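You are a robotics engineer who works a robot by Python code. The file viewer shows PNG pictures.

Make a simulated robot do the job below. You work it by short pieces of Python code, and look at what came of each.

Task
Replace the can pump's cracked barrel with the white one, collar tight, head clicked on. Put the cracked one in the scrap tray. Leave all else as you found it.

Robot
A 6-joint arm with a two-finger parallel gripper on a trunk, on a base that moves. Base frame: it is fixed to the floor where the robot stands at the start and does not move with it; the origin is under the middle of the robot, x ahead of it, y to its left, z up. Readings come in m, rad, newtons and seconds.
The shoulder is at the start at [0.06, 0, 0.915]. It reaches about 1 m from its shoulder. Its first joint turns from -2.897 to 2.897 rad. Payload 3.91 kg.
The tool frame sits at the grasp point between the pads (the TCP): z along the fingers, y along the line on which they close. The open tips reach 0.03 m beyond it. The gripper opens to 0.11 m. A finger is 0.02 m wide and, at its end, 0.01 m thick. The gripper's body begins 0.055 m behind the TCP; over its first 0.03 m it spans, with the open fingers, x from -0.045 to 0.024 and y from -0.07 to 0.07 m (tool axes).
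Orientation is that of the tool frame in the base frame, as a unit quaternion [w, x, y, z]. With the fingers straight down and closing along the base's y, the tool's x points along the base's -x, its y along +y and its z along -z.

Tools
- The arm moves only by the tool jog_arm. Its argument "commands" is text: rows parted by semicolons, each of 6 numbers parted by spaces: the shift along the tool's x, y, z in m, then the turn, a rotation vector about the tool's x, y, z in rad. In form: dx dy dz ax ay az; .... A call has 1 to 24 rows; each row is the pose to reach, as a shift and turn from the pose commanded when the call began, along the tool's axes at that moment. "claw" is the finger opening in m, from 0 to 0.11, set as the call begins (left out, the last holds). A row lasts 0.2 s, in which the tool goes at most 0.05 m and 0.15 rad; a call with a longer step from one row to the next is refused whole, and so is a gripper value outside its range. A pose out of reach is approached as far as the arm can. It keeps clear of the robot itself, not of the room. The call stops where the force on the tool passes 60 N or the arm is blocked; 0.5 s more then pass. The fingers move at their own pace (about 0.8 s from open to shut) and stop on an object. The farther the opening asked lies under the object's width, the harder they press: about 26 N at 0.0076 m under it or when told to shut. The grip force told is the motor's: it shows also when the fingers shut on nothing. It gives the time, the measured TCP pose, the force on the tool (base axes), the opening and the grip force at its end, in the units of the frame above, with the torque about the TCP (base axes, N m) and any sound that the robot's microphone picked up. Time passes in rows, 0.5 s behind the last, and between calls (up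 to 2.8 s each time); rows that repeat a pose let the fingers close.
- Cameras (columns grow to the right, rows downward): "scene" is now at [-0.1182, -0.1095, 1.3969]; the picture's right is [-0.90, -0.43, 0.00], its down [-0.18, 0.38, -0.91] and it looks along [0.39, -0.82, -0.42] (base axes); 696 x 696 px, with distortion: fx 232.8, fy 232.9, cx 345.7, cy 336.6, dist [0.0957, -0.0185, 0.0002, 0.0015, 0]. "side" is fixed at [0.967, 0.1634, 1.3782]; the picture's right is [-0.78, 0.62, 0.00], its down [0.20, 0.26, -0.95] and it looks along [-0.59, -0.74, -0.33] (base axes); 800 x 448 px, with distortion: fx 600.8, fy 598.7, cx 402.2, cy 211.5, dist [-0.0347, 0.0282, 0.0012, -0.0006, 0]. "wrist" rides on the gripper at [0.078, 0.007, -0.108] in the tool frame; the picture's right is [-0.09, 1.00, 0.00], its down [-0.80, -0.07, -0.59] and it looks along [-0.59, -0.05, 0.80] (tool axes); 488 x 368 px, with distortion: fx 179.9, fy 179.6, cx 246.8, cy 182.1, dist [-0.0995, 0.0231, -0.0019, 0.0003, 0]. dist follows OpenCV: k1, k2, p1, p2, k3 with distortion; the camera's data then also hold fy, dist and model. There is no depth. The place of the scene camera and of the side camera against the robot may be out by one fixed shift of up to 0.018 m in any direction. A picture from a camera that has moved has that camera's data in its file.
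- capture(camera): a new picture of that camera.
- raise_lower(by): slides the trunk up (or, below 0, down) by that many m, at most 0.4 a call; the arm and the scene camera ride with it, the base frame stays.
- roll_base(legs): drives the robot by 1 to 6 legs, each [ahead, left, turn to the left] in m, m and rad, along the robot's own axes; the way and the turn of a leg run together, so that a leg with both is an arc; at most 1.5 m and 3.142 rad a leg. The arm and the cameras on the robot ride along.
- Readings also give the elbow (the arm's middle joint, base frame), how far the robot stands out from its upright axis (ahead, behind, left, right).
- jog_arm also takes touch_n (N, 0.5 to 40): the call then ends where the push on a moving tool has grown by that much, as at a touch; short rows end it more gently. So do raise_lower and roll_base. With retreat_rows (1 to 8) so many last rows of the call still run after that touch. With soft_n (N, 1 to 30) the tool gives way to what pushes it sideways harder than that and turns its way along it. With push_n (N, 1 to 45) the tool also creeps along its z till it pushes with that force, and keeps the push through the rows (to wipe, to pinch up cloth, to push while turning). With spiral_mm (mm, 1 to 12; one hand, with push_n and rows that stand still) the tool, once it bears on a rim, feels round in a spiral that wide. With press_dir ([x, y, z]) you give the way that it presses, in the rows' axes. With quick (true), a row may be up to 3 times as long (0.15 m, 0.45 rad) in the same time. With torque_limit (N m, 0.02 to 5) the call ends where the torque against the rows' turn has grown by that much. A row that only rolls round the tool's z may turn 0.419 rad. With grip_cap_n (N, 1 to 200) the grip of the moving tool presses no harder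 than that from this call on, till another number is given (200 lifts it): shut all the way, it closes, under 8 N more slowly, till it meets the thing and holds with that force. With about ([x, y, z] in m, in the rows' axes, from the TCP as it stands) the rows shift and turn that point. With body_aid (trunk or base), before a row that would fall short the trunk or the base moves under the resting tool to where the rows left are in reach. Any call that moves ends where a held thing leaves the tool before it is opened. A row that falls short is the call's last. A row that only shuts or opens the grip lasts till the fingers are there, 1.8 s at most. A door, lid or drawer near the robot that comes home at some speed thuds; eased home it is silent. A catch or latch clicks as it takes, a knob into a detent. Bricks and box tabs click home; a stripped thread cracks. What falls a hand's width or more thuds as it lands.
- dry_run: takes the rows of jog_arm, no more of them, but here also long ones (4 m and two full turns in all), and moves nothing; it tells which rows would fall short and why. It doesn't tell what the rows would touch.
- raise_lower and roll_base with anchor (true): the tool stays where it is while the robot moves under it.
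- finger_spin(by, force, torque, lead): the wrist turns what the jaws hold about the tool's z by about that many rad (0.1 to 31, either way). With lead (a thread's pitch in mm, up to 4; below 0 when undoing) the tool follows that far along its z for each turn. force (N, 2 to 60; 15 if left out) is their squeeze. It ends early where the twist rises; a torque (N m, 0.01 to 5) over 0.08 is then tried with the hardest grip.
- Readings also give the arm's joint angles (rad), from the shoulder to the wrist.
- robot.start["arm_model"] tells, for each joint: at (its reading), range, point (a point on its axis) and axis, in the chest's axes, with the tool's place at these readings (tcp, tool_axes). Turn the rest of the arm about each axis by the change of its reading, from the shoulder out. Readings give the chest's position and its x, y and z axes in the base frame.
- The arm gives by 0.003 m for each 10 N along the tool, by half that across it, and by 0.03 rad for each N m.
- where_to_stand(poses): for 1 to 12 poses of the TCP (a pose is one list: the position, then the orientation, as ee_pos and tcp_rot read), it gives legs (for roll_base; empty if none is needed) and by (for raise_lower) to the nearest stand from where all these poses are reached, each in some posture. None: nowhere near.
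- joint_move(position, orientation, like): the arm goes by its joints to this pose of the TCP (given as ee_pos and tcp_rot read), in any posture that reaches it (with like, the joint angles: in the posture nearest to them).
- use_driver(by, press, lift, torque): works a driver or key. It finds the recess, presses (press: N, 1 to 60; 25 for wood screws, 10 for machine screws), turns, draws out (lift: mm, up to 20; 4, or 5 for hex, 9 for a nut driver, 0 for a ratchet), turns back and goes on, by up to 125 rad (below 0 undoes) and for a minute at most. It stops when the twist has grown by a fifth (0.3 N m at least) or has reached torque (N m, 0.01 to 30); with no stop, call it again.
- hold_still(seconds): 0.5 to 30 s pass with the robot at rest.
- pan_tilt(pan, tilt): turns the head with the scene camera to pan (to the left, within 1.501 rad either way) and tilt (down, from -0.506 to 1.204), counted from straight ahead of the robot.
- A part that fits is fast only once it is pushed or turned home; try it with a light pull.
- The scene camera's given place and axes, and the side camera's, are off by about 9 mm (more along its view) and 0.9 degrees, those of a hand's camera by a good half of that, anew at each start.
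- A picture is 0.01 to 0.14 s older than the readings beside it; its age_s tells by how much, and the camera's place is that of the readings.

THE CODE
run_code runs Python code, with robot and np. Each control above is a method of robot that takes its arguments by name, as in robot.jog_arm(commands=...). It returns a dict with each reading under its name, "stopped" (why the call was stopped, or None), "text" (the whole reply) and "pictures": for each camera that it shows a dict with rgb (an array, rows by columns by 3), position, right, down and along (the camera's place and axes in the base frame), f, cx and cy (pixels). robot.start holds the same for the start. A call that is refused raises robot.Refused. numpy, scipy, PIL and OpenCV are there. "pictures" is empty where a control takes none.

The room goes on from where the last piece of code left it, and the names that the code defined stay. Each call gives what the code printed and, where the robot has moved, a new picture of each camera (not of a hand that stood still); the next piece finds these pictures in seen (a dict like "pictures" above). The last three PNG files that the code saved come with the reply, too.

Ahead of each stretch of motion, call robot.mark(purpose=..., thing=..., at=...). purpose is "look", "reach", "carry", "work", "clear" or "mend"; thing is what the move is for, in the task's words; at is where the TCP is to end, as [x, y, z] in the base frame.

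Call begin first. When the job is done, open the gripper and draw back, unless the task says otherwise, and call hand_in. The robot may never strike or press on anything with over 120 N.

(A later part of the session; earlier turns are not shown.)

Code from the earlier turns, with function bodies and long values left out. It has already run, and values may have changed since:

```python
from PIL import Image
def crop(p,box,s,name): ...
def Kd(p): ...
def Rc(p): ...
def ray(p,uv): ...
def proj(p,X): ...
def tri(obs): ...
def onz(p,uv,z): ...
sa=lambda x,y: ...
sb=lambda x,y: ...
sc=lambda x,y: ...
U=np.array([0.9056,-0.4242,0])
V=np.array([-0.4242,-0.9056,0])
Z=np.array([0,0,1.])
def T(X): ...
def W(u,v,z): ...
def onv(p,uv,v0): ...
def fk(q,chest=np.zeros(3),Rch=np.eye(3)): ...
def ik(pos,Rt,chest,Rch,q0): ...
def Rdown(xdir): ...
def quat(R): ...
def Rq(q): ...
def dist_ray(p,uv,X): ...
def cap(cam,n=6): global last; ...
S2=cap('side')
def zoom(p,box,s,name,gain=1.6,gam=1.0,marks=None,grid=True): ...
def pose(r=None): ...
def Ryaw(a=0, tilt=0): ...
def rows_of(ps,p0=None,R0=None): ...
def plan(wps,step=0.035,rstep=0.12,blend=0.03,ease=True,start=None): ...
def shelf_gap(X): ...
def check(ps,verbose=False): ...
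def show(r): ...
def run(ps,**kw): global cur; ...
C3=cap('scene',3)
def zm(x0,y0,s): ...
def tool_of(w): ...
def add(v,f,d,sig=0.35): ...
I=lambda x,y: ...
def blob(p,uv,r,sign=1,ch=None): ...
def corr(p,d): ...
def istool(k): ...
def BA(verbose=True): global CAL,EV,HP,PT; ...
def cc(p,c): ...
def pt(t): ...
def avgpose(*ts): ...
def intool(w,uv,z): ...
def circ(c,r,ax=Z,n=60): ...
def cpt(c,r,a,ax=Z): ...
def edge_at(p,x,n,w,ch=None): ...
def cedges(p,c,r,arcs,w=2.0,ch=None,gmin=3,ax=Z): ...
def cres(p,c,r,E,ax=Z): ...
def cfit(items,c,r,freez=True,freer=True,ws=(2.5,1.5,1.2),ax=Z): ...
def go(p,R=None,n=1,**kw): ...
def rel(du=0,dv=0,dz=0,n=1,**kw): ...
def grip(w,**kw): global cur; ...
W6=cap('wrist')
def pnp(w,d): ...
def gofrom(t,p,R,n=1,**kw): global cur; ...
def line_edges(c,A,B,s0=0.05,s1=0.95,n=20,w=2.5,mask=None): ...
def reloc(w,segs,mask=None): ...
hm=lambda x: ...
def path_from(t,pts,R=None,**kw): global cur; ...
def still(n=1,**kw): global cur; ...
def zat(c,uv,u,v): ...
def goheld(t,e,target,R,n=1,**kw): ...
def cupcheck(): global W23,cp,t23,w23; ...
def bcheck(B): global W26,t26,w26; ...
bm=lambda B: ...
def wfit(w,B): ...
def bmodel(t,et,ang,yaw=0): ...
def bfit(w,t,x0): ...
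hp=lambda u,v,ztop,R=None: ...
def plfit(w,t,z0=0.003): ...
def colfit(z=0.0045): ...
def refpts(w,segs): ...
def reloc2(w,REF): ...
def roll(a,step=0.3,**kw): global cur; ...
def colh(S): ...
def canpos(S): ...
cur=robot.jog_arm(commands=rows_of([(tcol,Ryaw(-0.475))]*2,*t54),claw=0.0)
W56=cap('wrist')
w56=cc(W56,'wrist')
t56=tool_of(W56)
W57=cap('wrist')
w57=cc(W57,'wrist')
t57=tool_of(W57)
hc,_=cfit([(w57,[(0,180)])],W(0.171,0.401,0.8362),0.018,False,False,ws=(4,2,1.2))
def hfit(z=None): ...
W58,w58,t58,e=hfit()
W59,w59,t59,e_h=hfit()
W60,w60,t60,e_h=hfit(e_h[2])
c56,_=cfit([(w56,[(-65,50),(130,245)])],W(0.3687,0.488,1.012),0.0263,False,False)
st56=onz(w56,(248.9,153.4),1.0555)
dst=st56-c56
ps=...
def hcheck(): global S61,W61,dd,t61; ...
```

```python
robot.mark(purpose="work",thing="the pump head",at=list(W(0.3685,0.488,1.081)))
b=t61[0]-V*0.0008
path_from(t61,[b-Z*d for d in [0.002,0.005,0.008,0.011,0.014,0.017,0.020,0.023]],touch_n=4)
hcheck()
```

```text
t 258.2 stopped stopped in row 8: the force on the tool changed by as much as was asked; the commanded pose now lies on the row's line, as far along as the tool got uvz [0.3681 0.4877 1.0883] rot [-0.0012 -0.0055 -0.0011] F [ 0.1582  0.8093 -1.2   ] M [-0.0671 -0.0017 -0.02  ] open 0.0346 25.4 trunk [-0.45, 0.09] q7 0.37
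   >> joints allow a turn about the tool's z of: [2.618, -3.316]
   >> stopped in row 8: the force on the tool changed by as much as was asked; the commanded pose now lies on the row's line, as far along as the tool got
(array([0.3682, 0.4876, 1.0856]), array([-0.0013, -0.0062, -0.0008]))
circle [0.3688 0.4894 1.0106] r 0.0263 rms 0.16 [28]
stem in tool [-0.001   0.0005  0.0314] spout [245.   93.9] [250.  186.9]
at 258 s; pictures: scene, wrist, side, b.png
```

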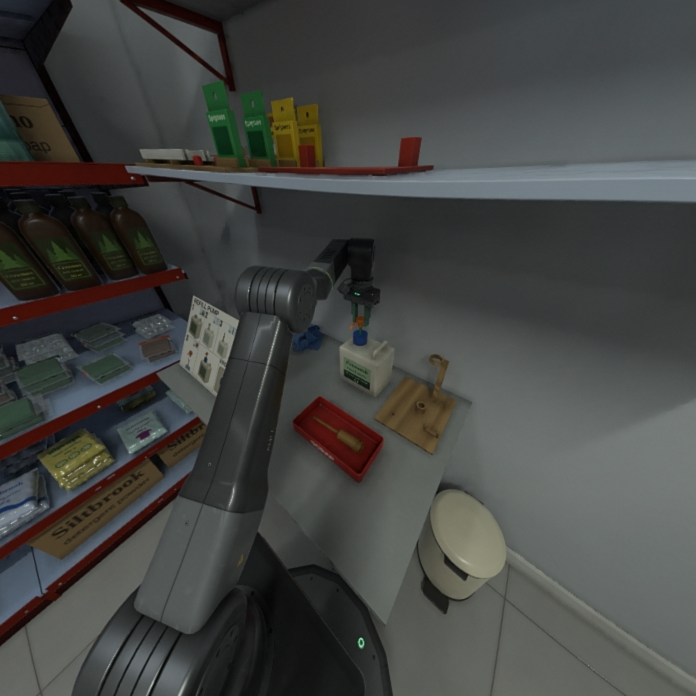

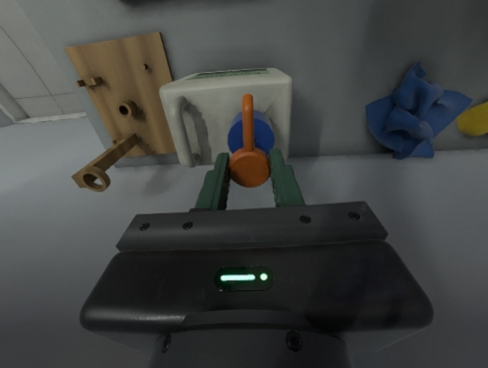

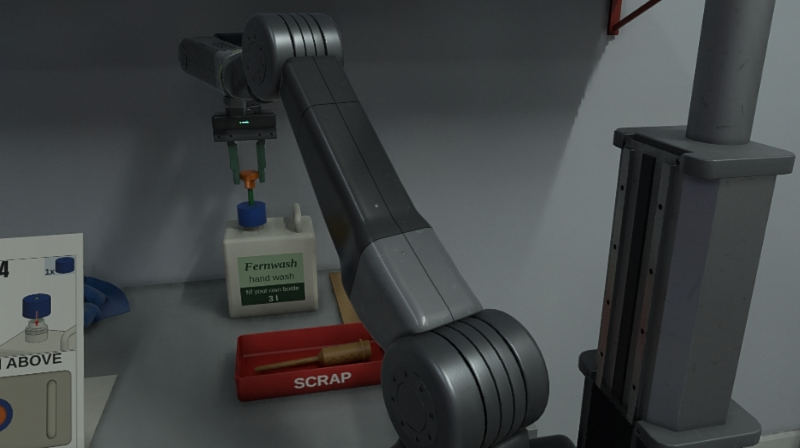

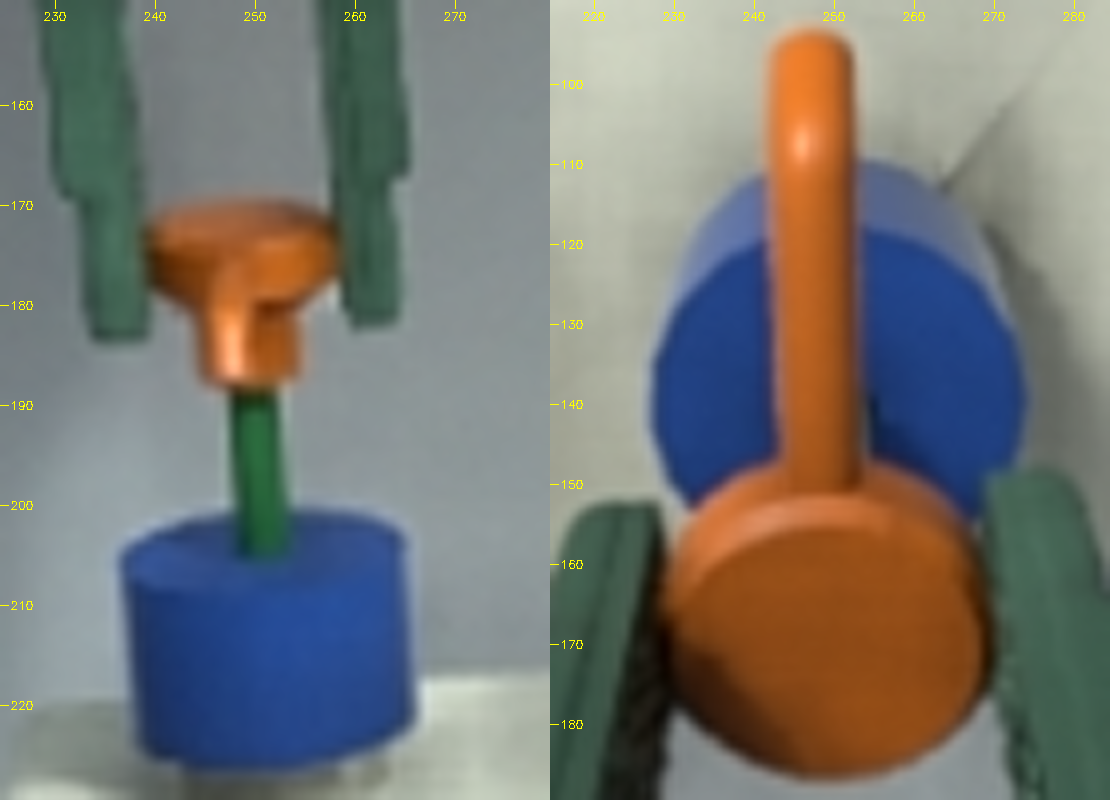

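```python
b=t61[0]+V*0.0004+U*0.0003
path_from(t61,[b-Z*d for d in [0.002,0.004,0.006,0.008,0.010,0.012]],touch_n=25)
hcheck()
```

```text
t 259.6 stopped None uvz [0.368  0.4886 1.0808] rot [-0.0051 -0.0032 -0.0011] F [ 0.5434 -0.2545  9.5   ] M [-0.0102  0.049   0.01  ] open 0.0346 26.1 trunk [-0.45, 0.09] q7 0.37
   >> joints allow a turn about the tool's z of: [2.618, -3.316]
   >> heard: snap
(array([0.367 , 0.4872, 1.079 ]), array([-0.006 , -0.0054, -0.0002]))
circle [0.368  0.4884 1.0111] r 0.0263 rms 0.13 [28]
stem in tool [-0.0003  0.0008  0.0244] spout [245.   93.9] [250. 187.]
at 260 s; pictures: scene, wrist, side, b.png
```

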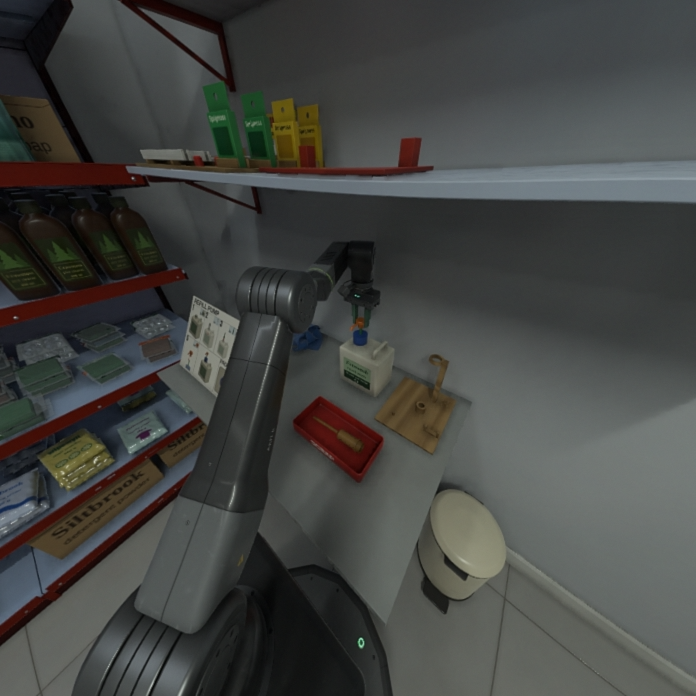

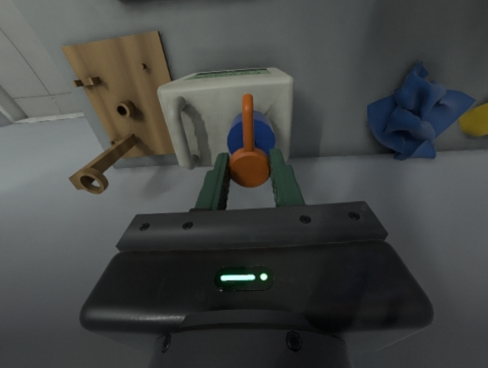

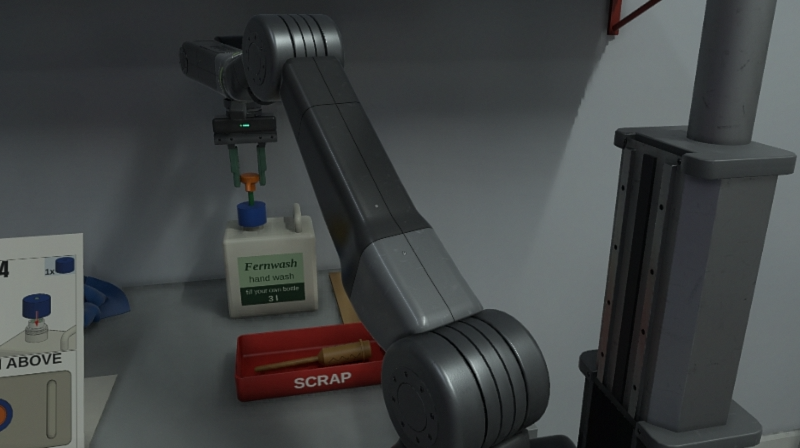

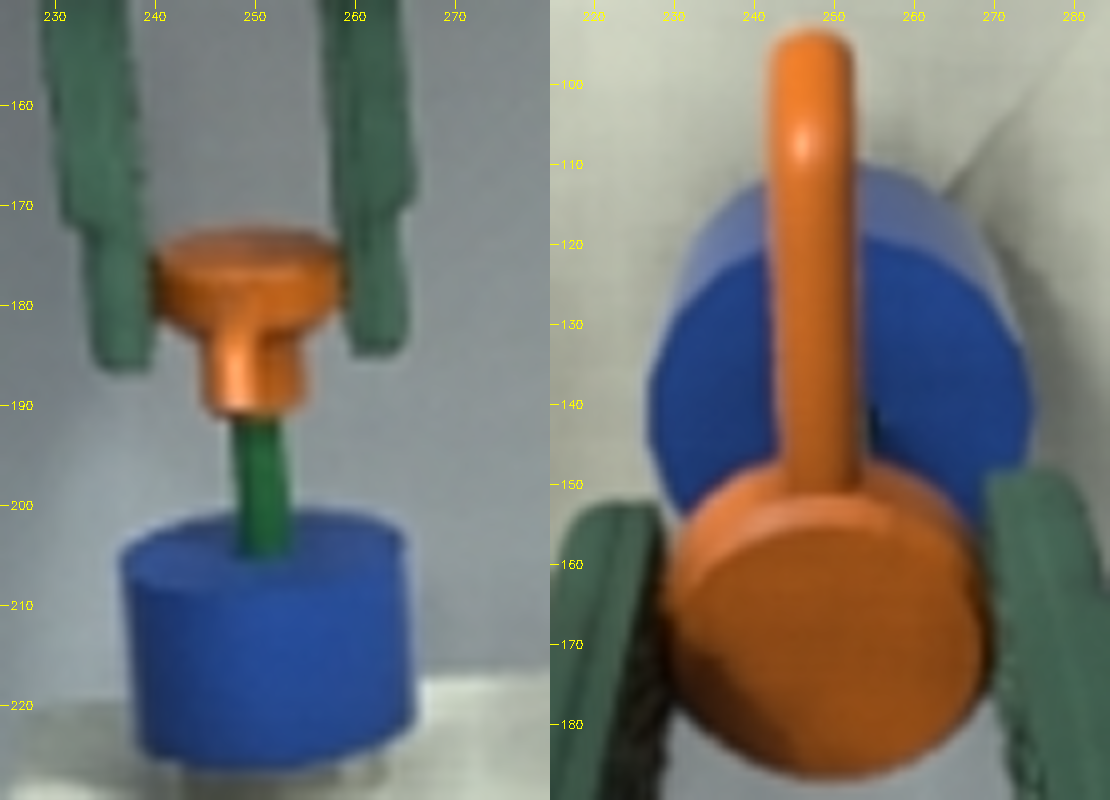

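```python
rel(dz=0.005,n=2)
rel(dz=0.006,n=12,touch_n=3)
hcheck()
```

```text
t 260.2 stopped None uvz [0.3682 0.4888 1.0809] rot [-0.0029 -0.0066 -0.0011] F [-0.3794  0.8403  2.7   ] M [-0.0436 -0.0459 -0.01  ] open 0.0346 26.5 trunk [-0.45, 0.09] q7 0.37
   >> joints allow a turn about the tool's z of: [2.618, -3.316]
t 262.1 stopped stopped in row 7: the force on the tool changed by as much as was asked; the commanded pose now lies on the row's line, as far along as the tool got uvz [0.3677 0.4885 1.0811] rot [ 0.0005 -0.0044 -0.0011] F [ 0.8746 -0.9618  0.4   ] M [-0.0139  0.0175  0.01  ] open 0.0346 25.9 trunk [-0.45, 0.09] q7 0.368
   >> joints allow a turn about the tool's z of: [2.618, -3.316]
   >> stopped in row 7: the force on the tool changed by as much as was asked; the commanded pose now lies on the row's line, as far along as the tool got
(array([0.3665, 0.4875, 1.0817]), array([ 0.0006, -0.0053, -0.0018]))
circle [0.3674 0.4887 1.0123] r 0.0263 rms 0.16 [28]
stem in tool [-0.0004  0.0008  0.0259] spout [245.   93.8] [250.  186.8]
at 262 s; pictures: scene, wrist, side, b.png
```

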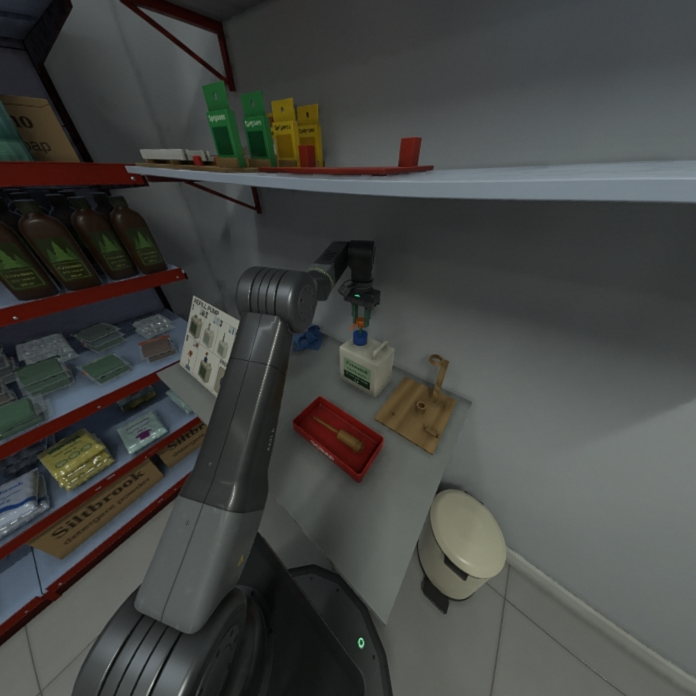

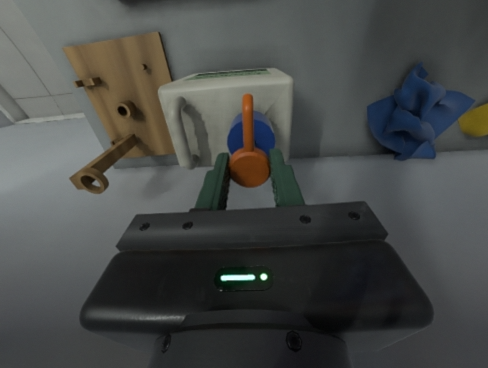

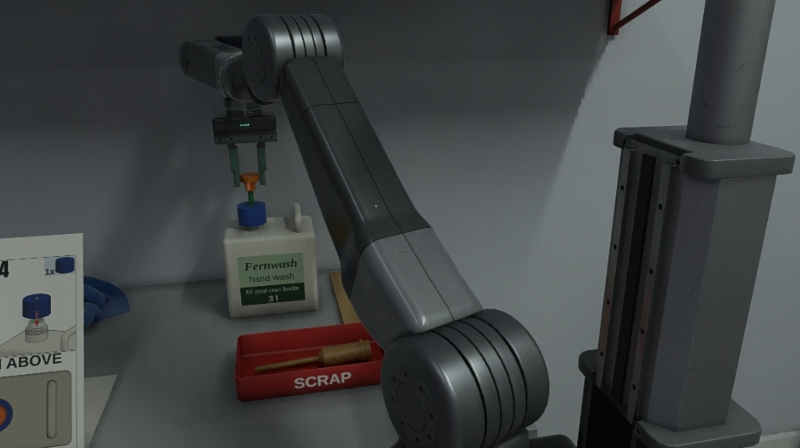

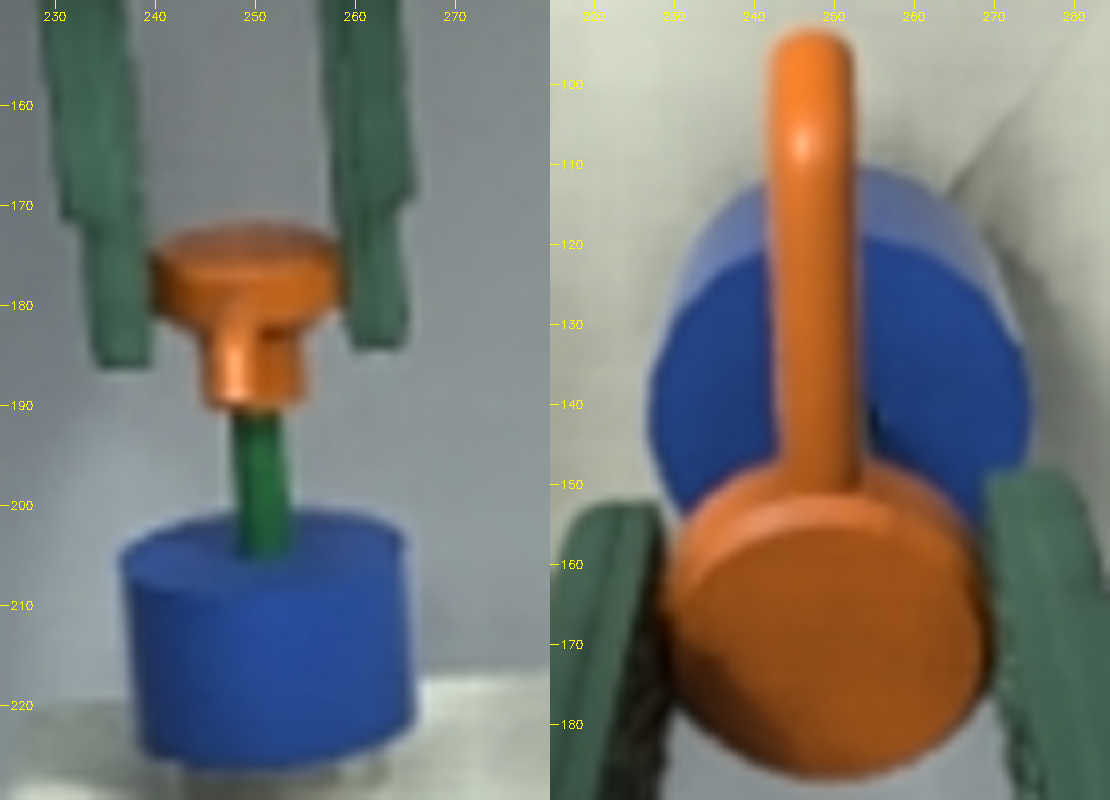

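```python
rel(dz=0.008,n=14,touch_n=3)
hcheck()
```

```text
t 264.1 stopped stopped in row 7: the force on the tool changed by as much as was asked; the commanded pose now lies on the row's line, as far along as the tool got uvz [0.3686 0.4887 1.0832] rot [ 0.0005 -0.0044 -0.0011] F [-0.3084 -0.1868 -1.3   ] M [ 0.0181 -0.0085 -0.03  ] open 0.0346 25.7 trunk [-0.45, 0.09] q7 0.37
   >> joints allow a turn about the tool's z of: [2.618, -3.316]
   >> stopped in row 7: the force on the tool changed by as much as was asked; the commanded pose now lies on the row's line, as far along as the tool got
(array([0.3666, 0.4895, 1.0828]), array([-0.0005, -0.0066, -0.0006]))
circle [0.3671 0.4898 1.0118] r 0.0263 rms 0.16 [28]
stem in tool [0.0005 0.0003 0.0275] spout [245.   93.8] [250.  186.9]
at 264 s; pictures: scene, wrist, side, b.png
```

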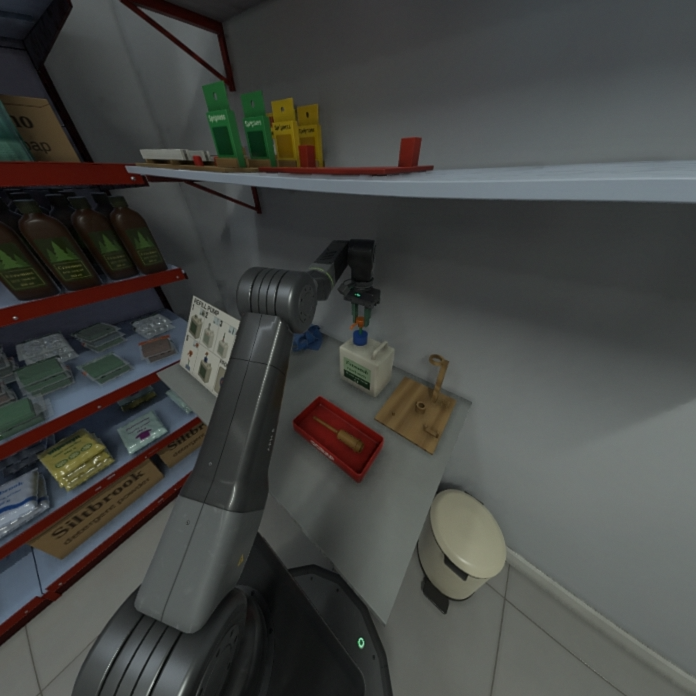

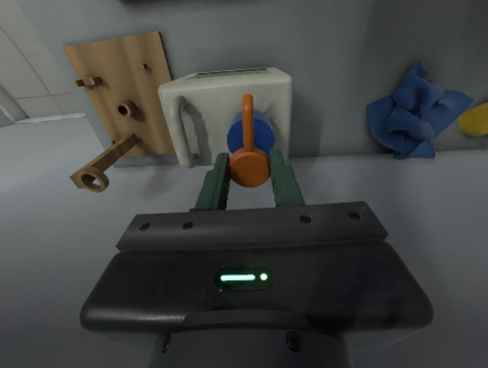

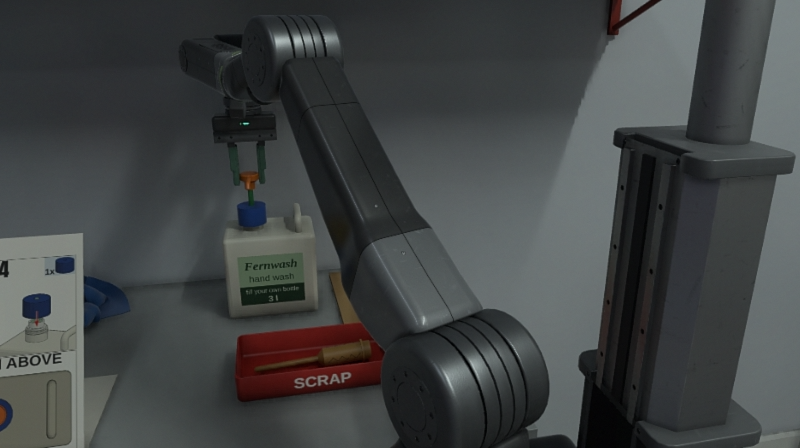

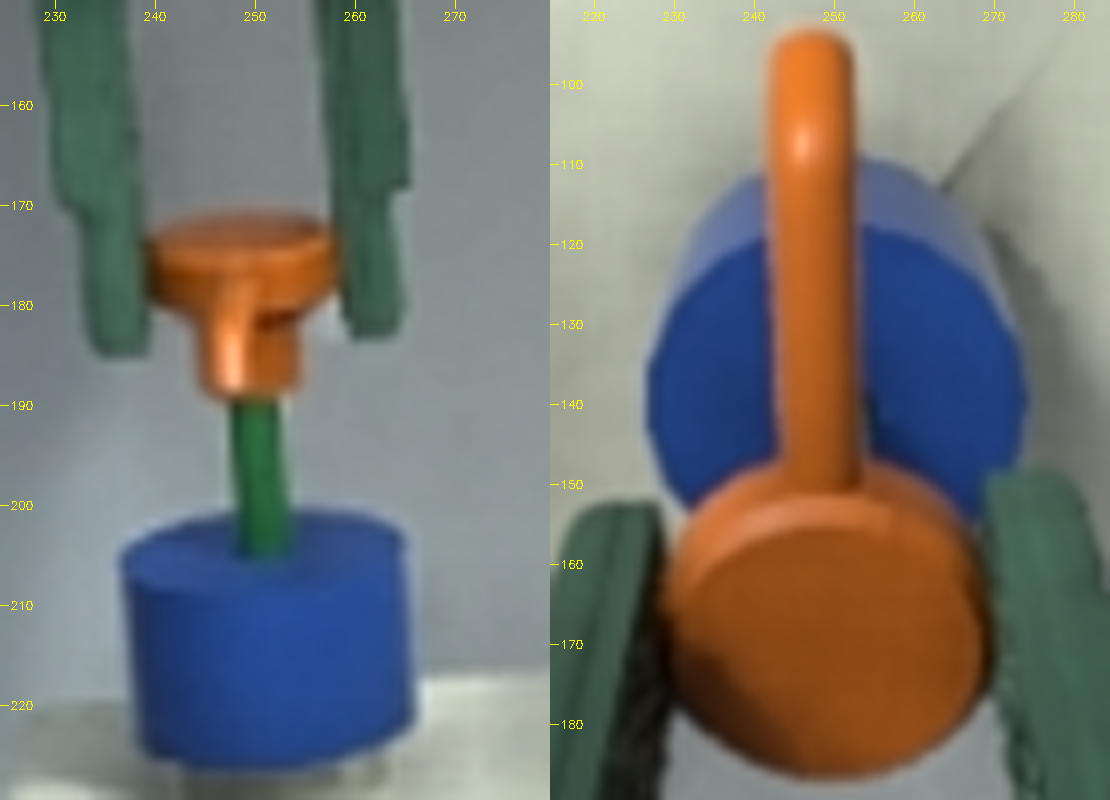

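```python
robot.mark(purpose="clear",thing="the pump head",at=list(W(0.40,0.27,1.14)))
grip(0.07)
p,R=pose()
ps=plan([(p+Z*0.05,Ryaw()),(W(0.40,0.27,1.14),Ryaw())],step=0.035,blend=0.02);check(ps)
run(ps)
SF=cap('side');CF=cap('scene');WF=cap('wrist')
Image.fromarray(np.hstack([zoom(s,(215,160,325,325),6,None,2.0) for s in (S2,SF)])).save('a.png')
Image.fromarray(np.hstack([zoom(s,(240,295,480,500),3,None,1.7) for s in (C3,CF)])).save('b.png')
zoom(WF,(60,0,420,215),4,'c.png',1.6)
print(colh(S2),colh(SF),canpos(S2),canpos(SF))
for s in (S2,SF): print([edge_at(s,np.array([x,y]),np.array([0,1.]),3)[0][1] for x,y in [(246.,172),(250.,171.5),(253.5,190)]])
```

```text
t 264.8 stopped None uvz [0.3688 0.4897 1.0849] rot [ 0.0005 -0.0044 -0.0011] F [ 0.5972 -0.611  -0.9   ] M [0.0133 0.0048 0.    ] open 0.0693 0.1 trunk [-0.45, 0.09] q7 0.37
   >> mean force: [-0.08, -0.29, 0.02]
   >> joints allow a turn about the tool's z of: [2.618, -3.316]
rows 9 shelf gap 0.039 ik err 0.0 q end [ 0.9604  0.4685  0.      1.228  -0.001   1.4437  0.583 ]
t 267.1 stopped None uvz [0.3993 0.2692 1.1381] rot [0.0023 0.0038 0.0061] F [0.877  0.6935 0.1   ] M [-0.0006  0.0224 -0.03  ] open 0.0693 0.0 trunk [-0.45, 0.09] q7 0.571
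   >> joints allow a turn about the tool's z of: [2.443, -3.491]
226.46666666666667 226.4666666666666 [240.7 304.6 304.4 300.  224.9 253.2] [240.5 304.2 304.5 300.3 224.3 253.6]
[np.float64(172.0), np.float64(171.70000000000002), np.float64(189.70000000000002)]
[np.float64(172.5), np.float64(174.4), np.float64(189.9)]
at 267 s; pictures: scene, wrist, side, a.png, b.png, c.png
```

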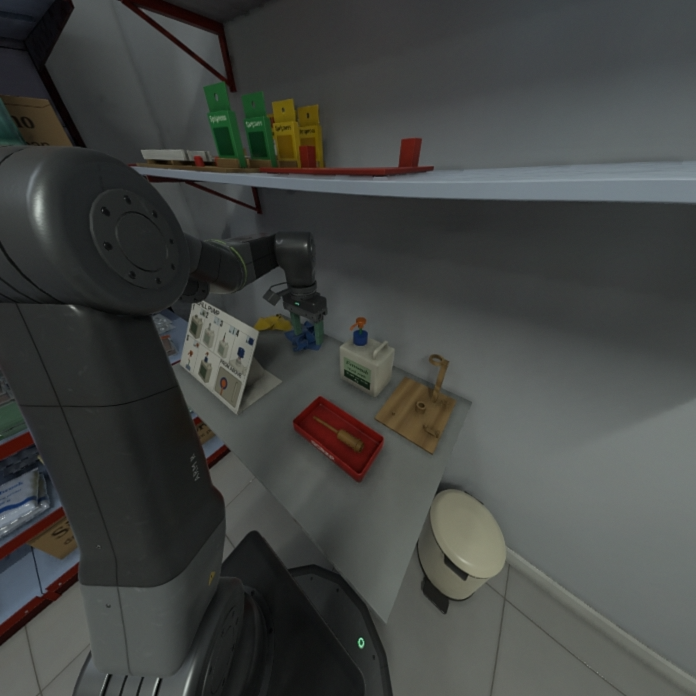

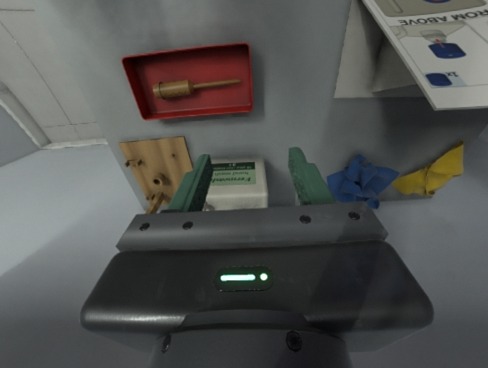

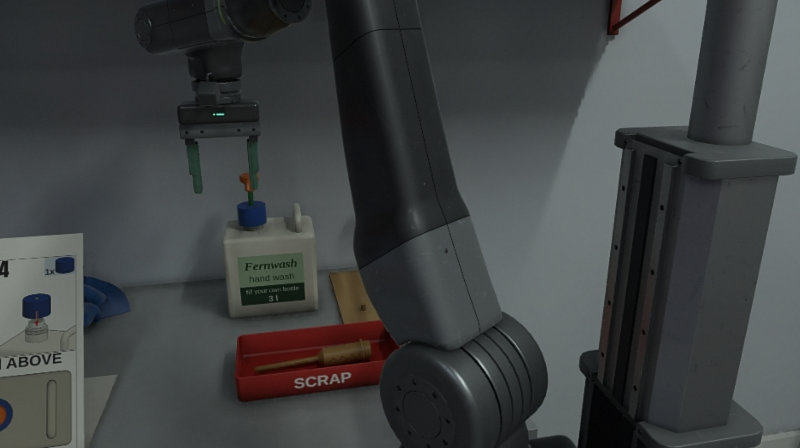

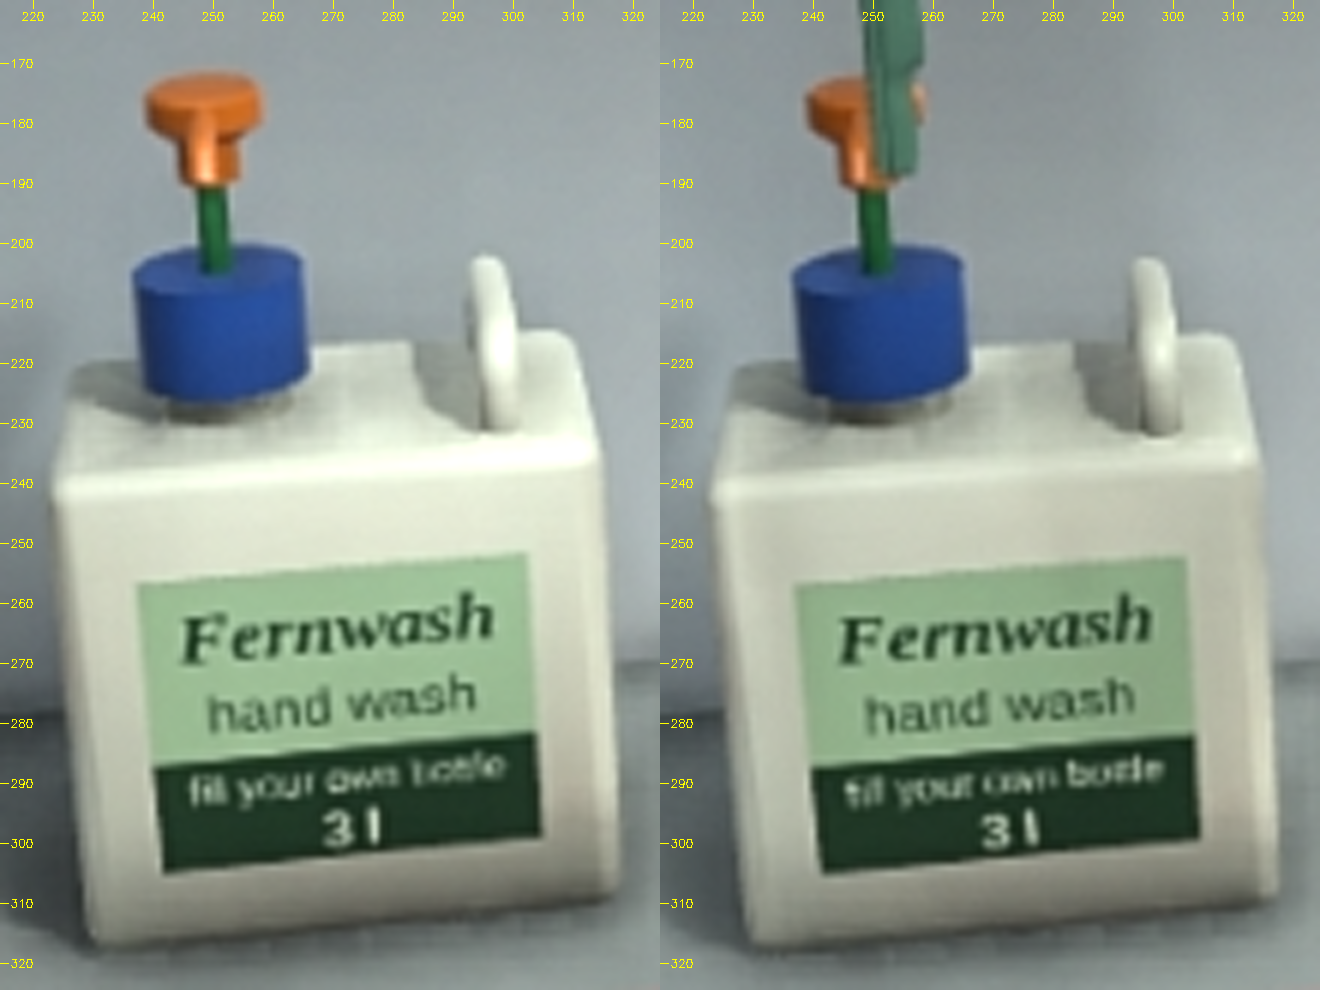

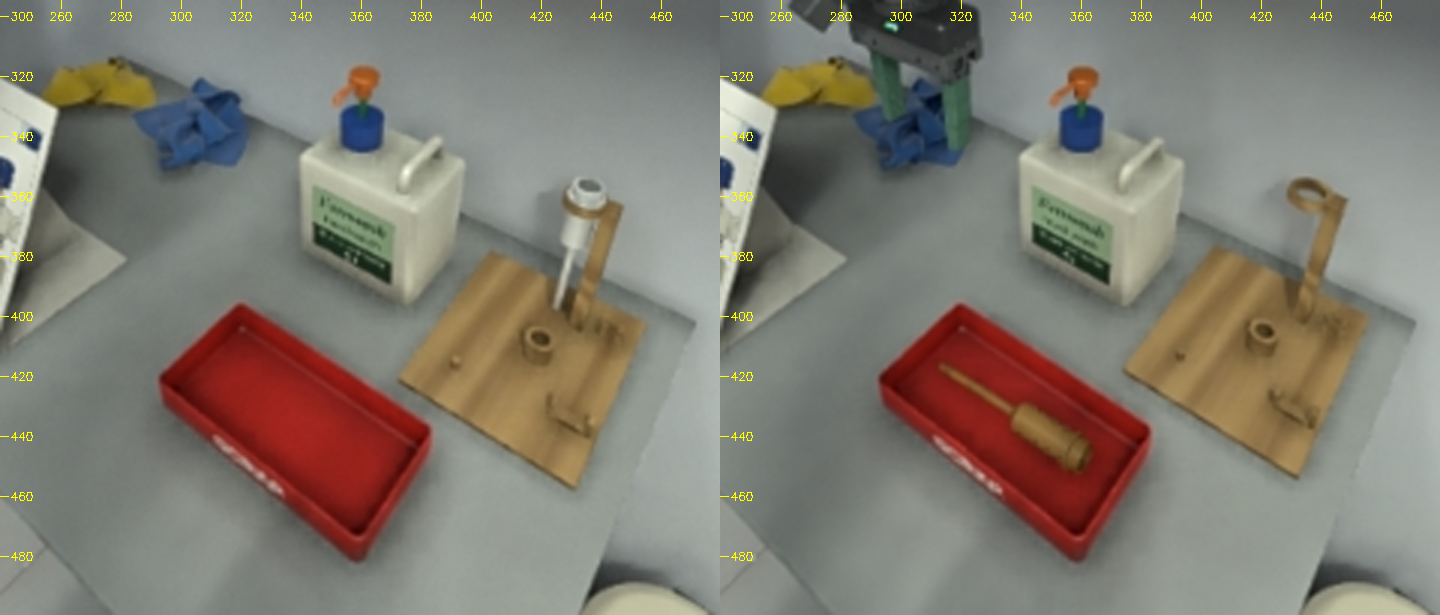

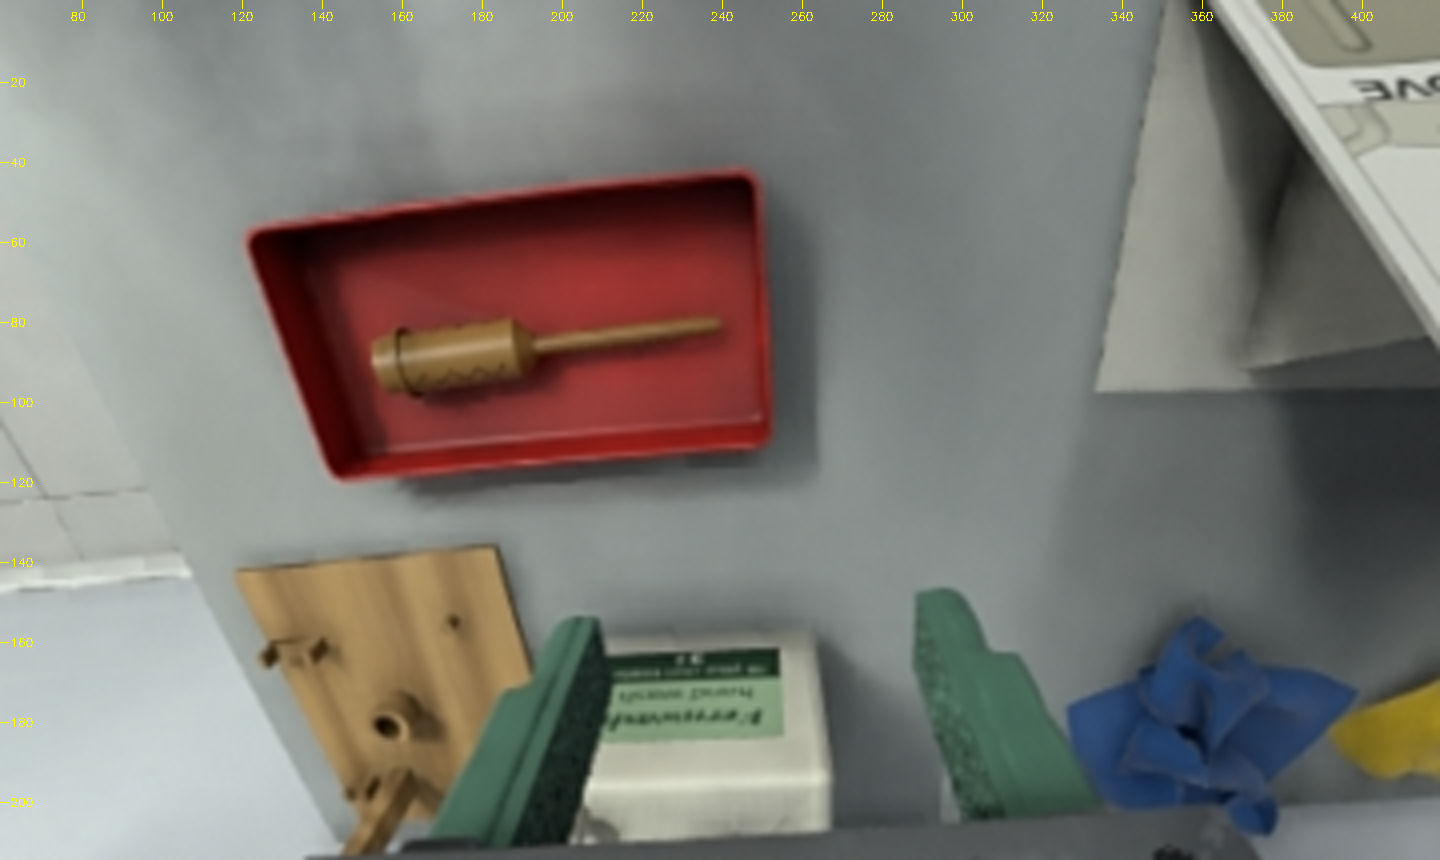

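Request:
hand_in()

```text
Handed in.
```

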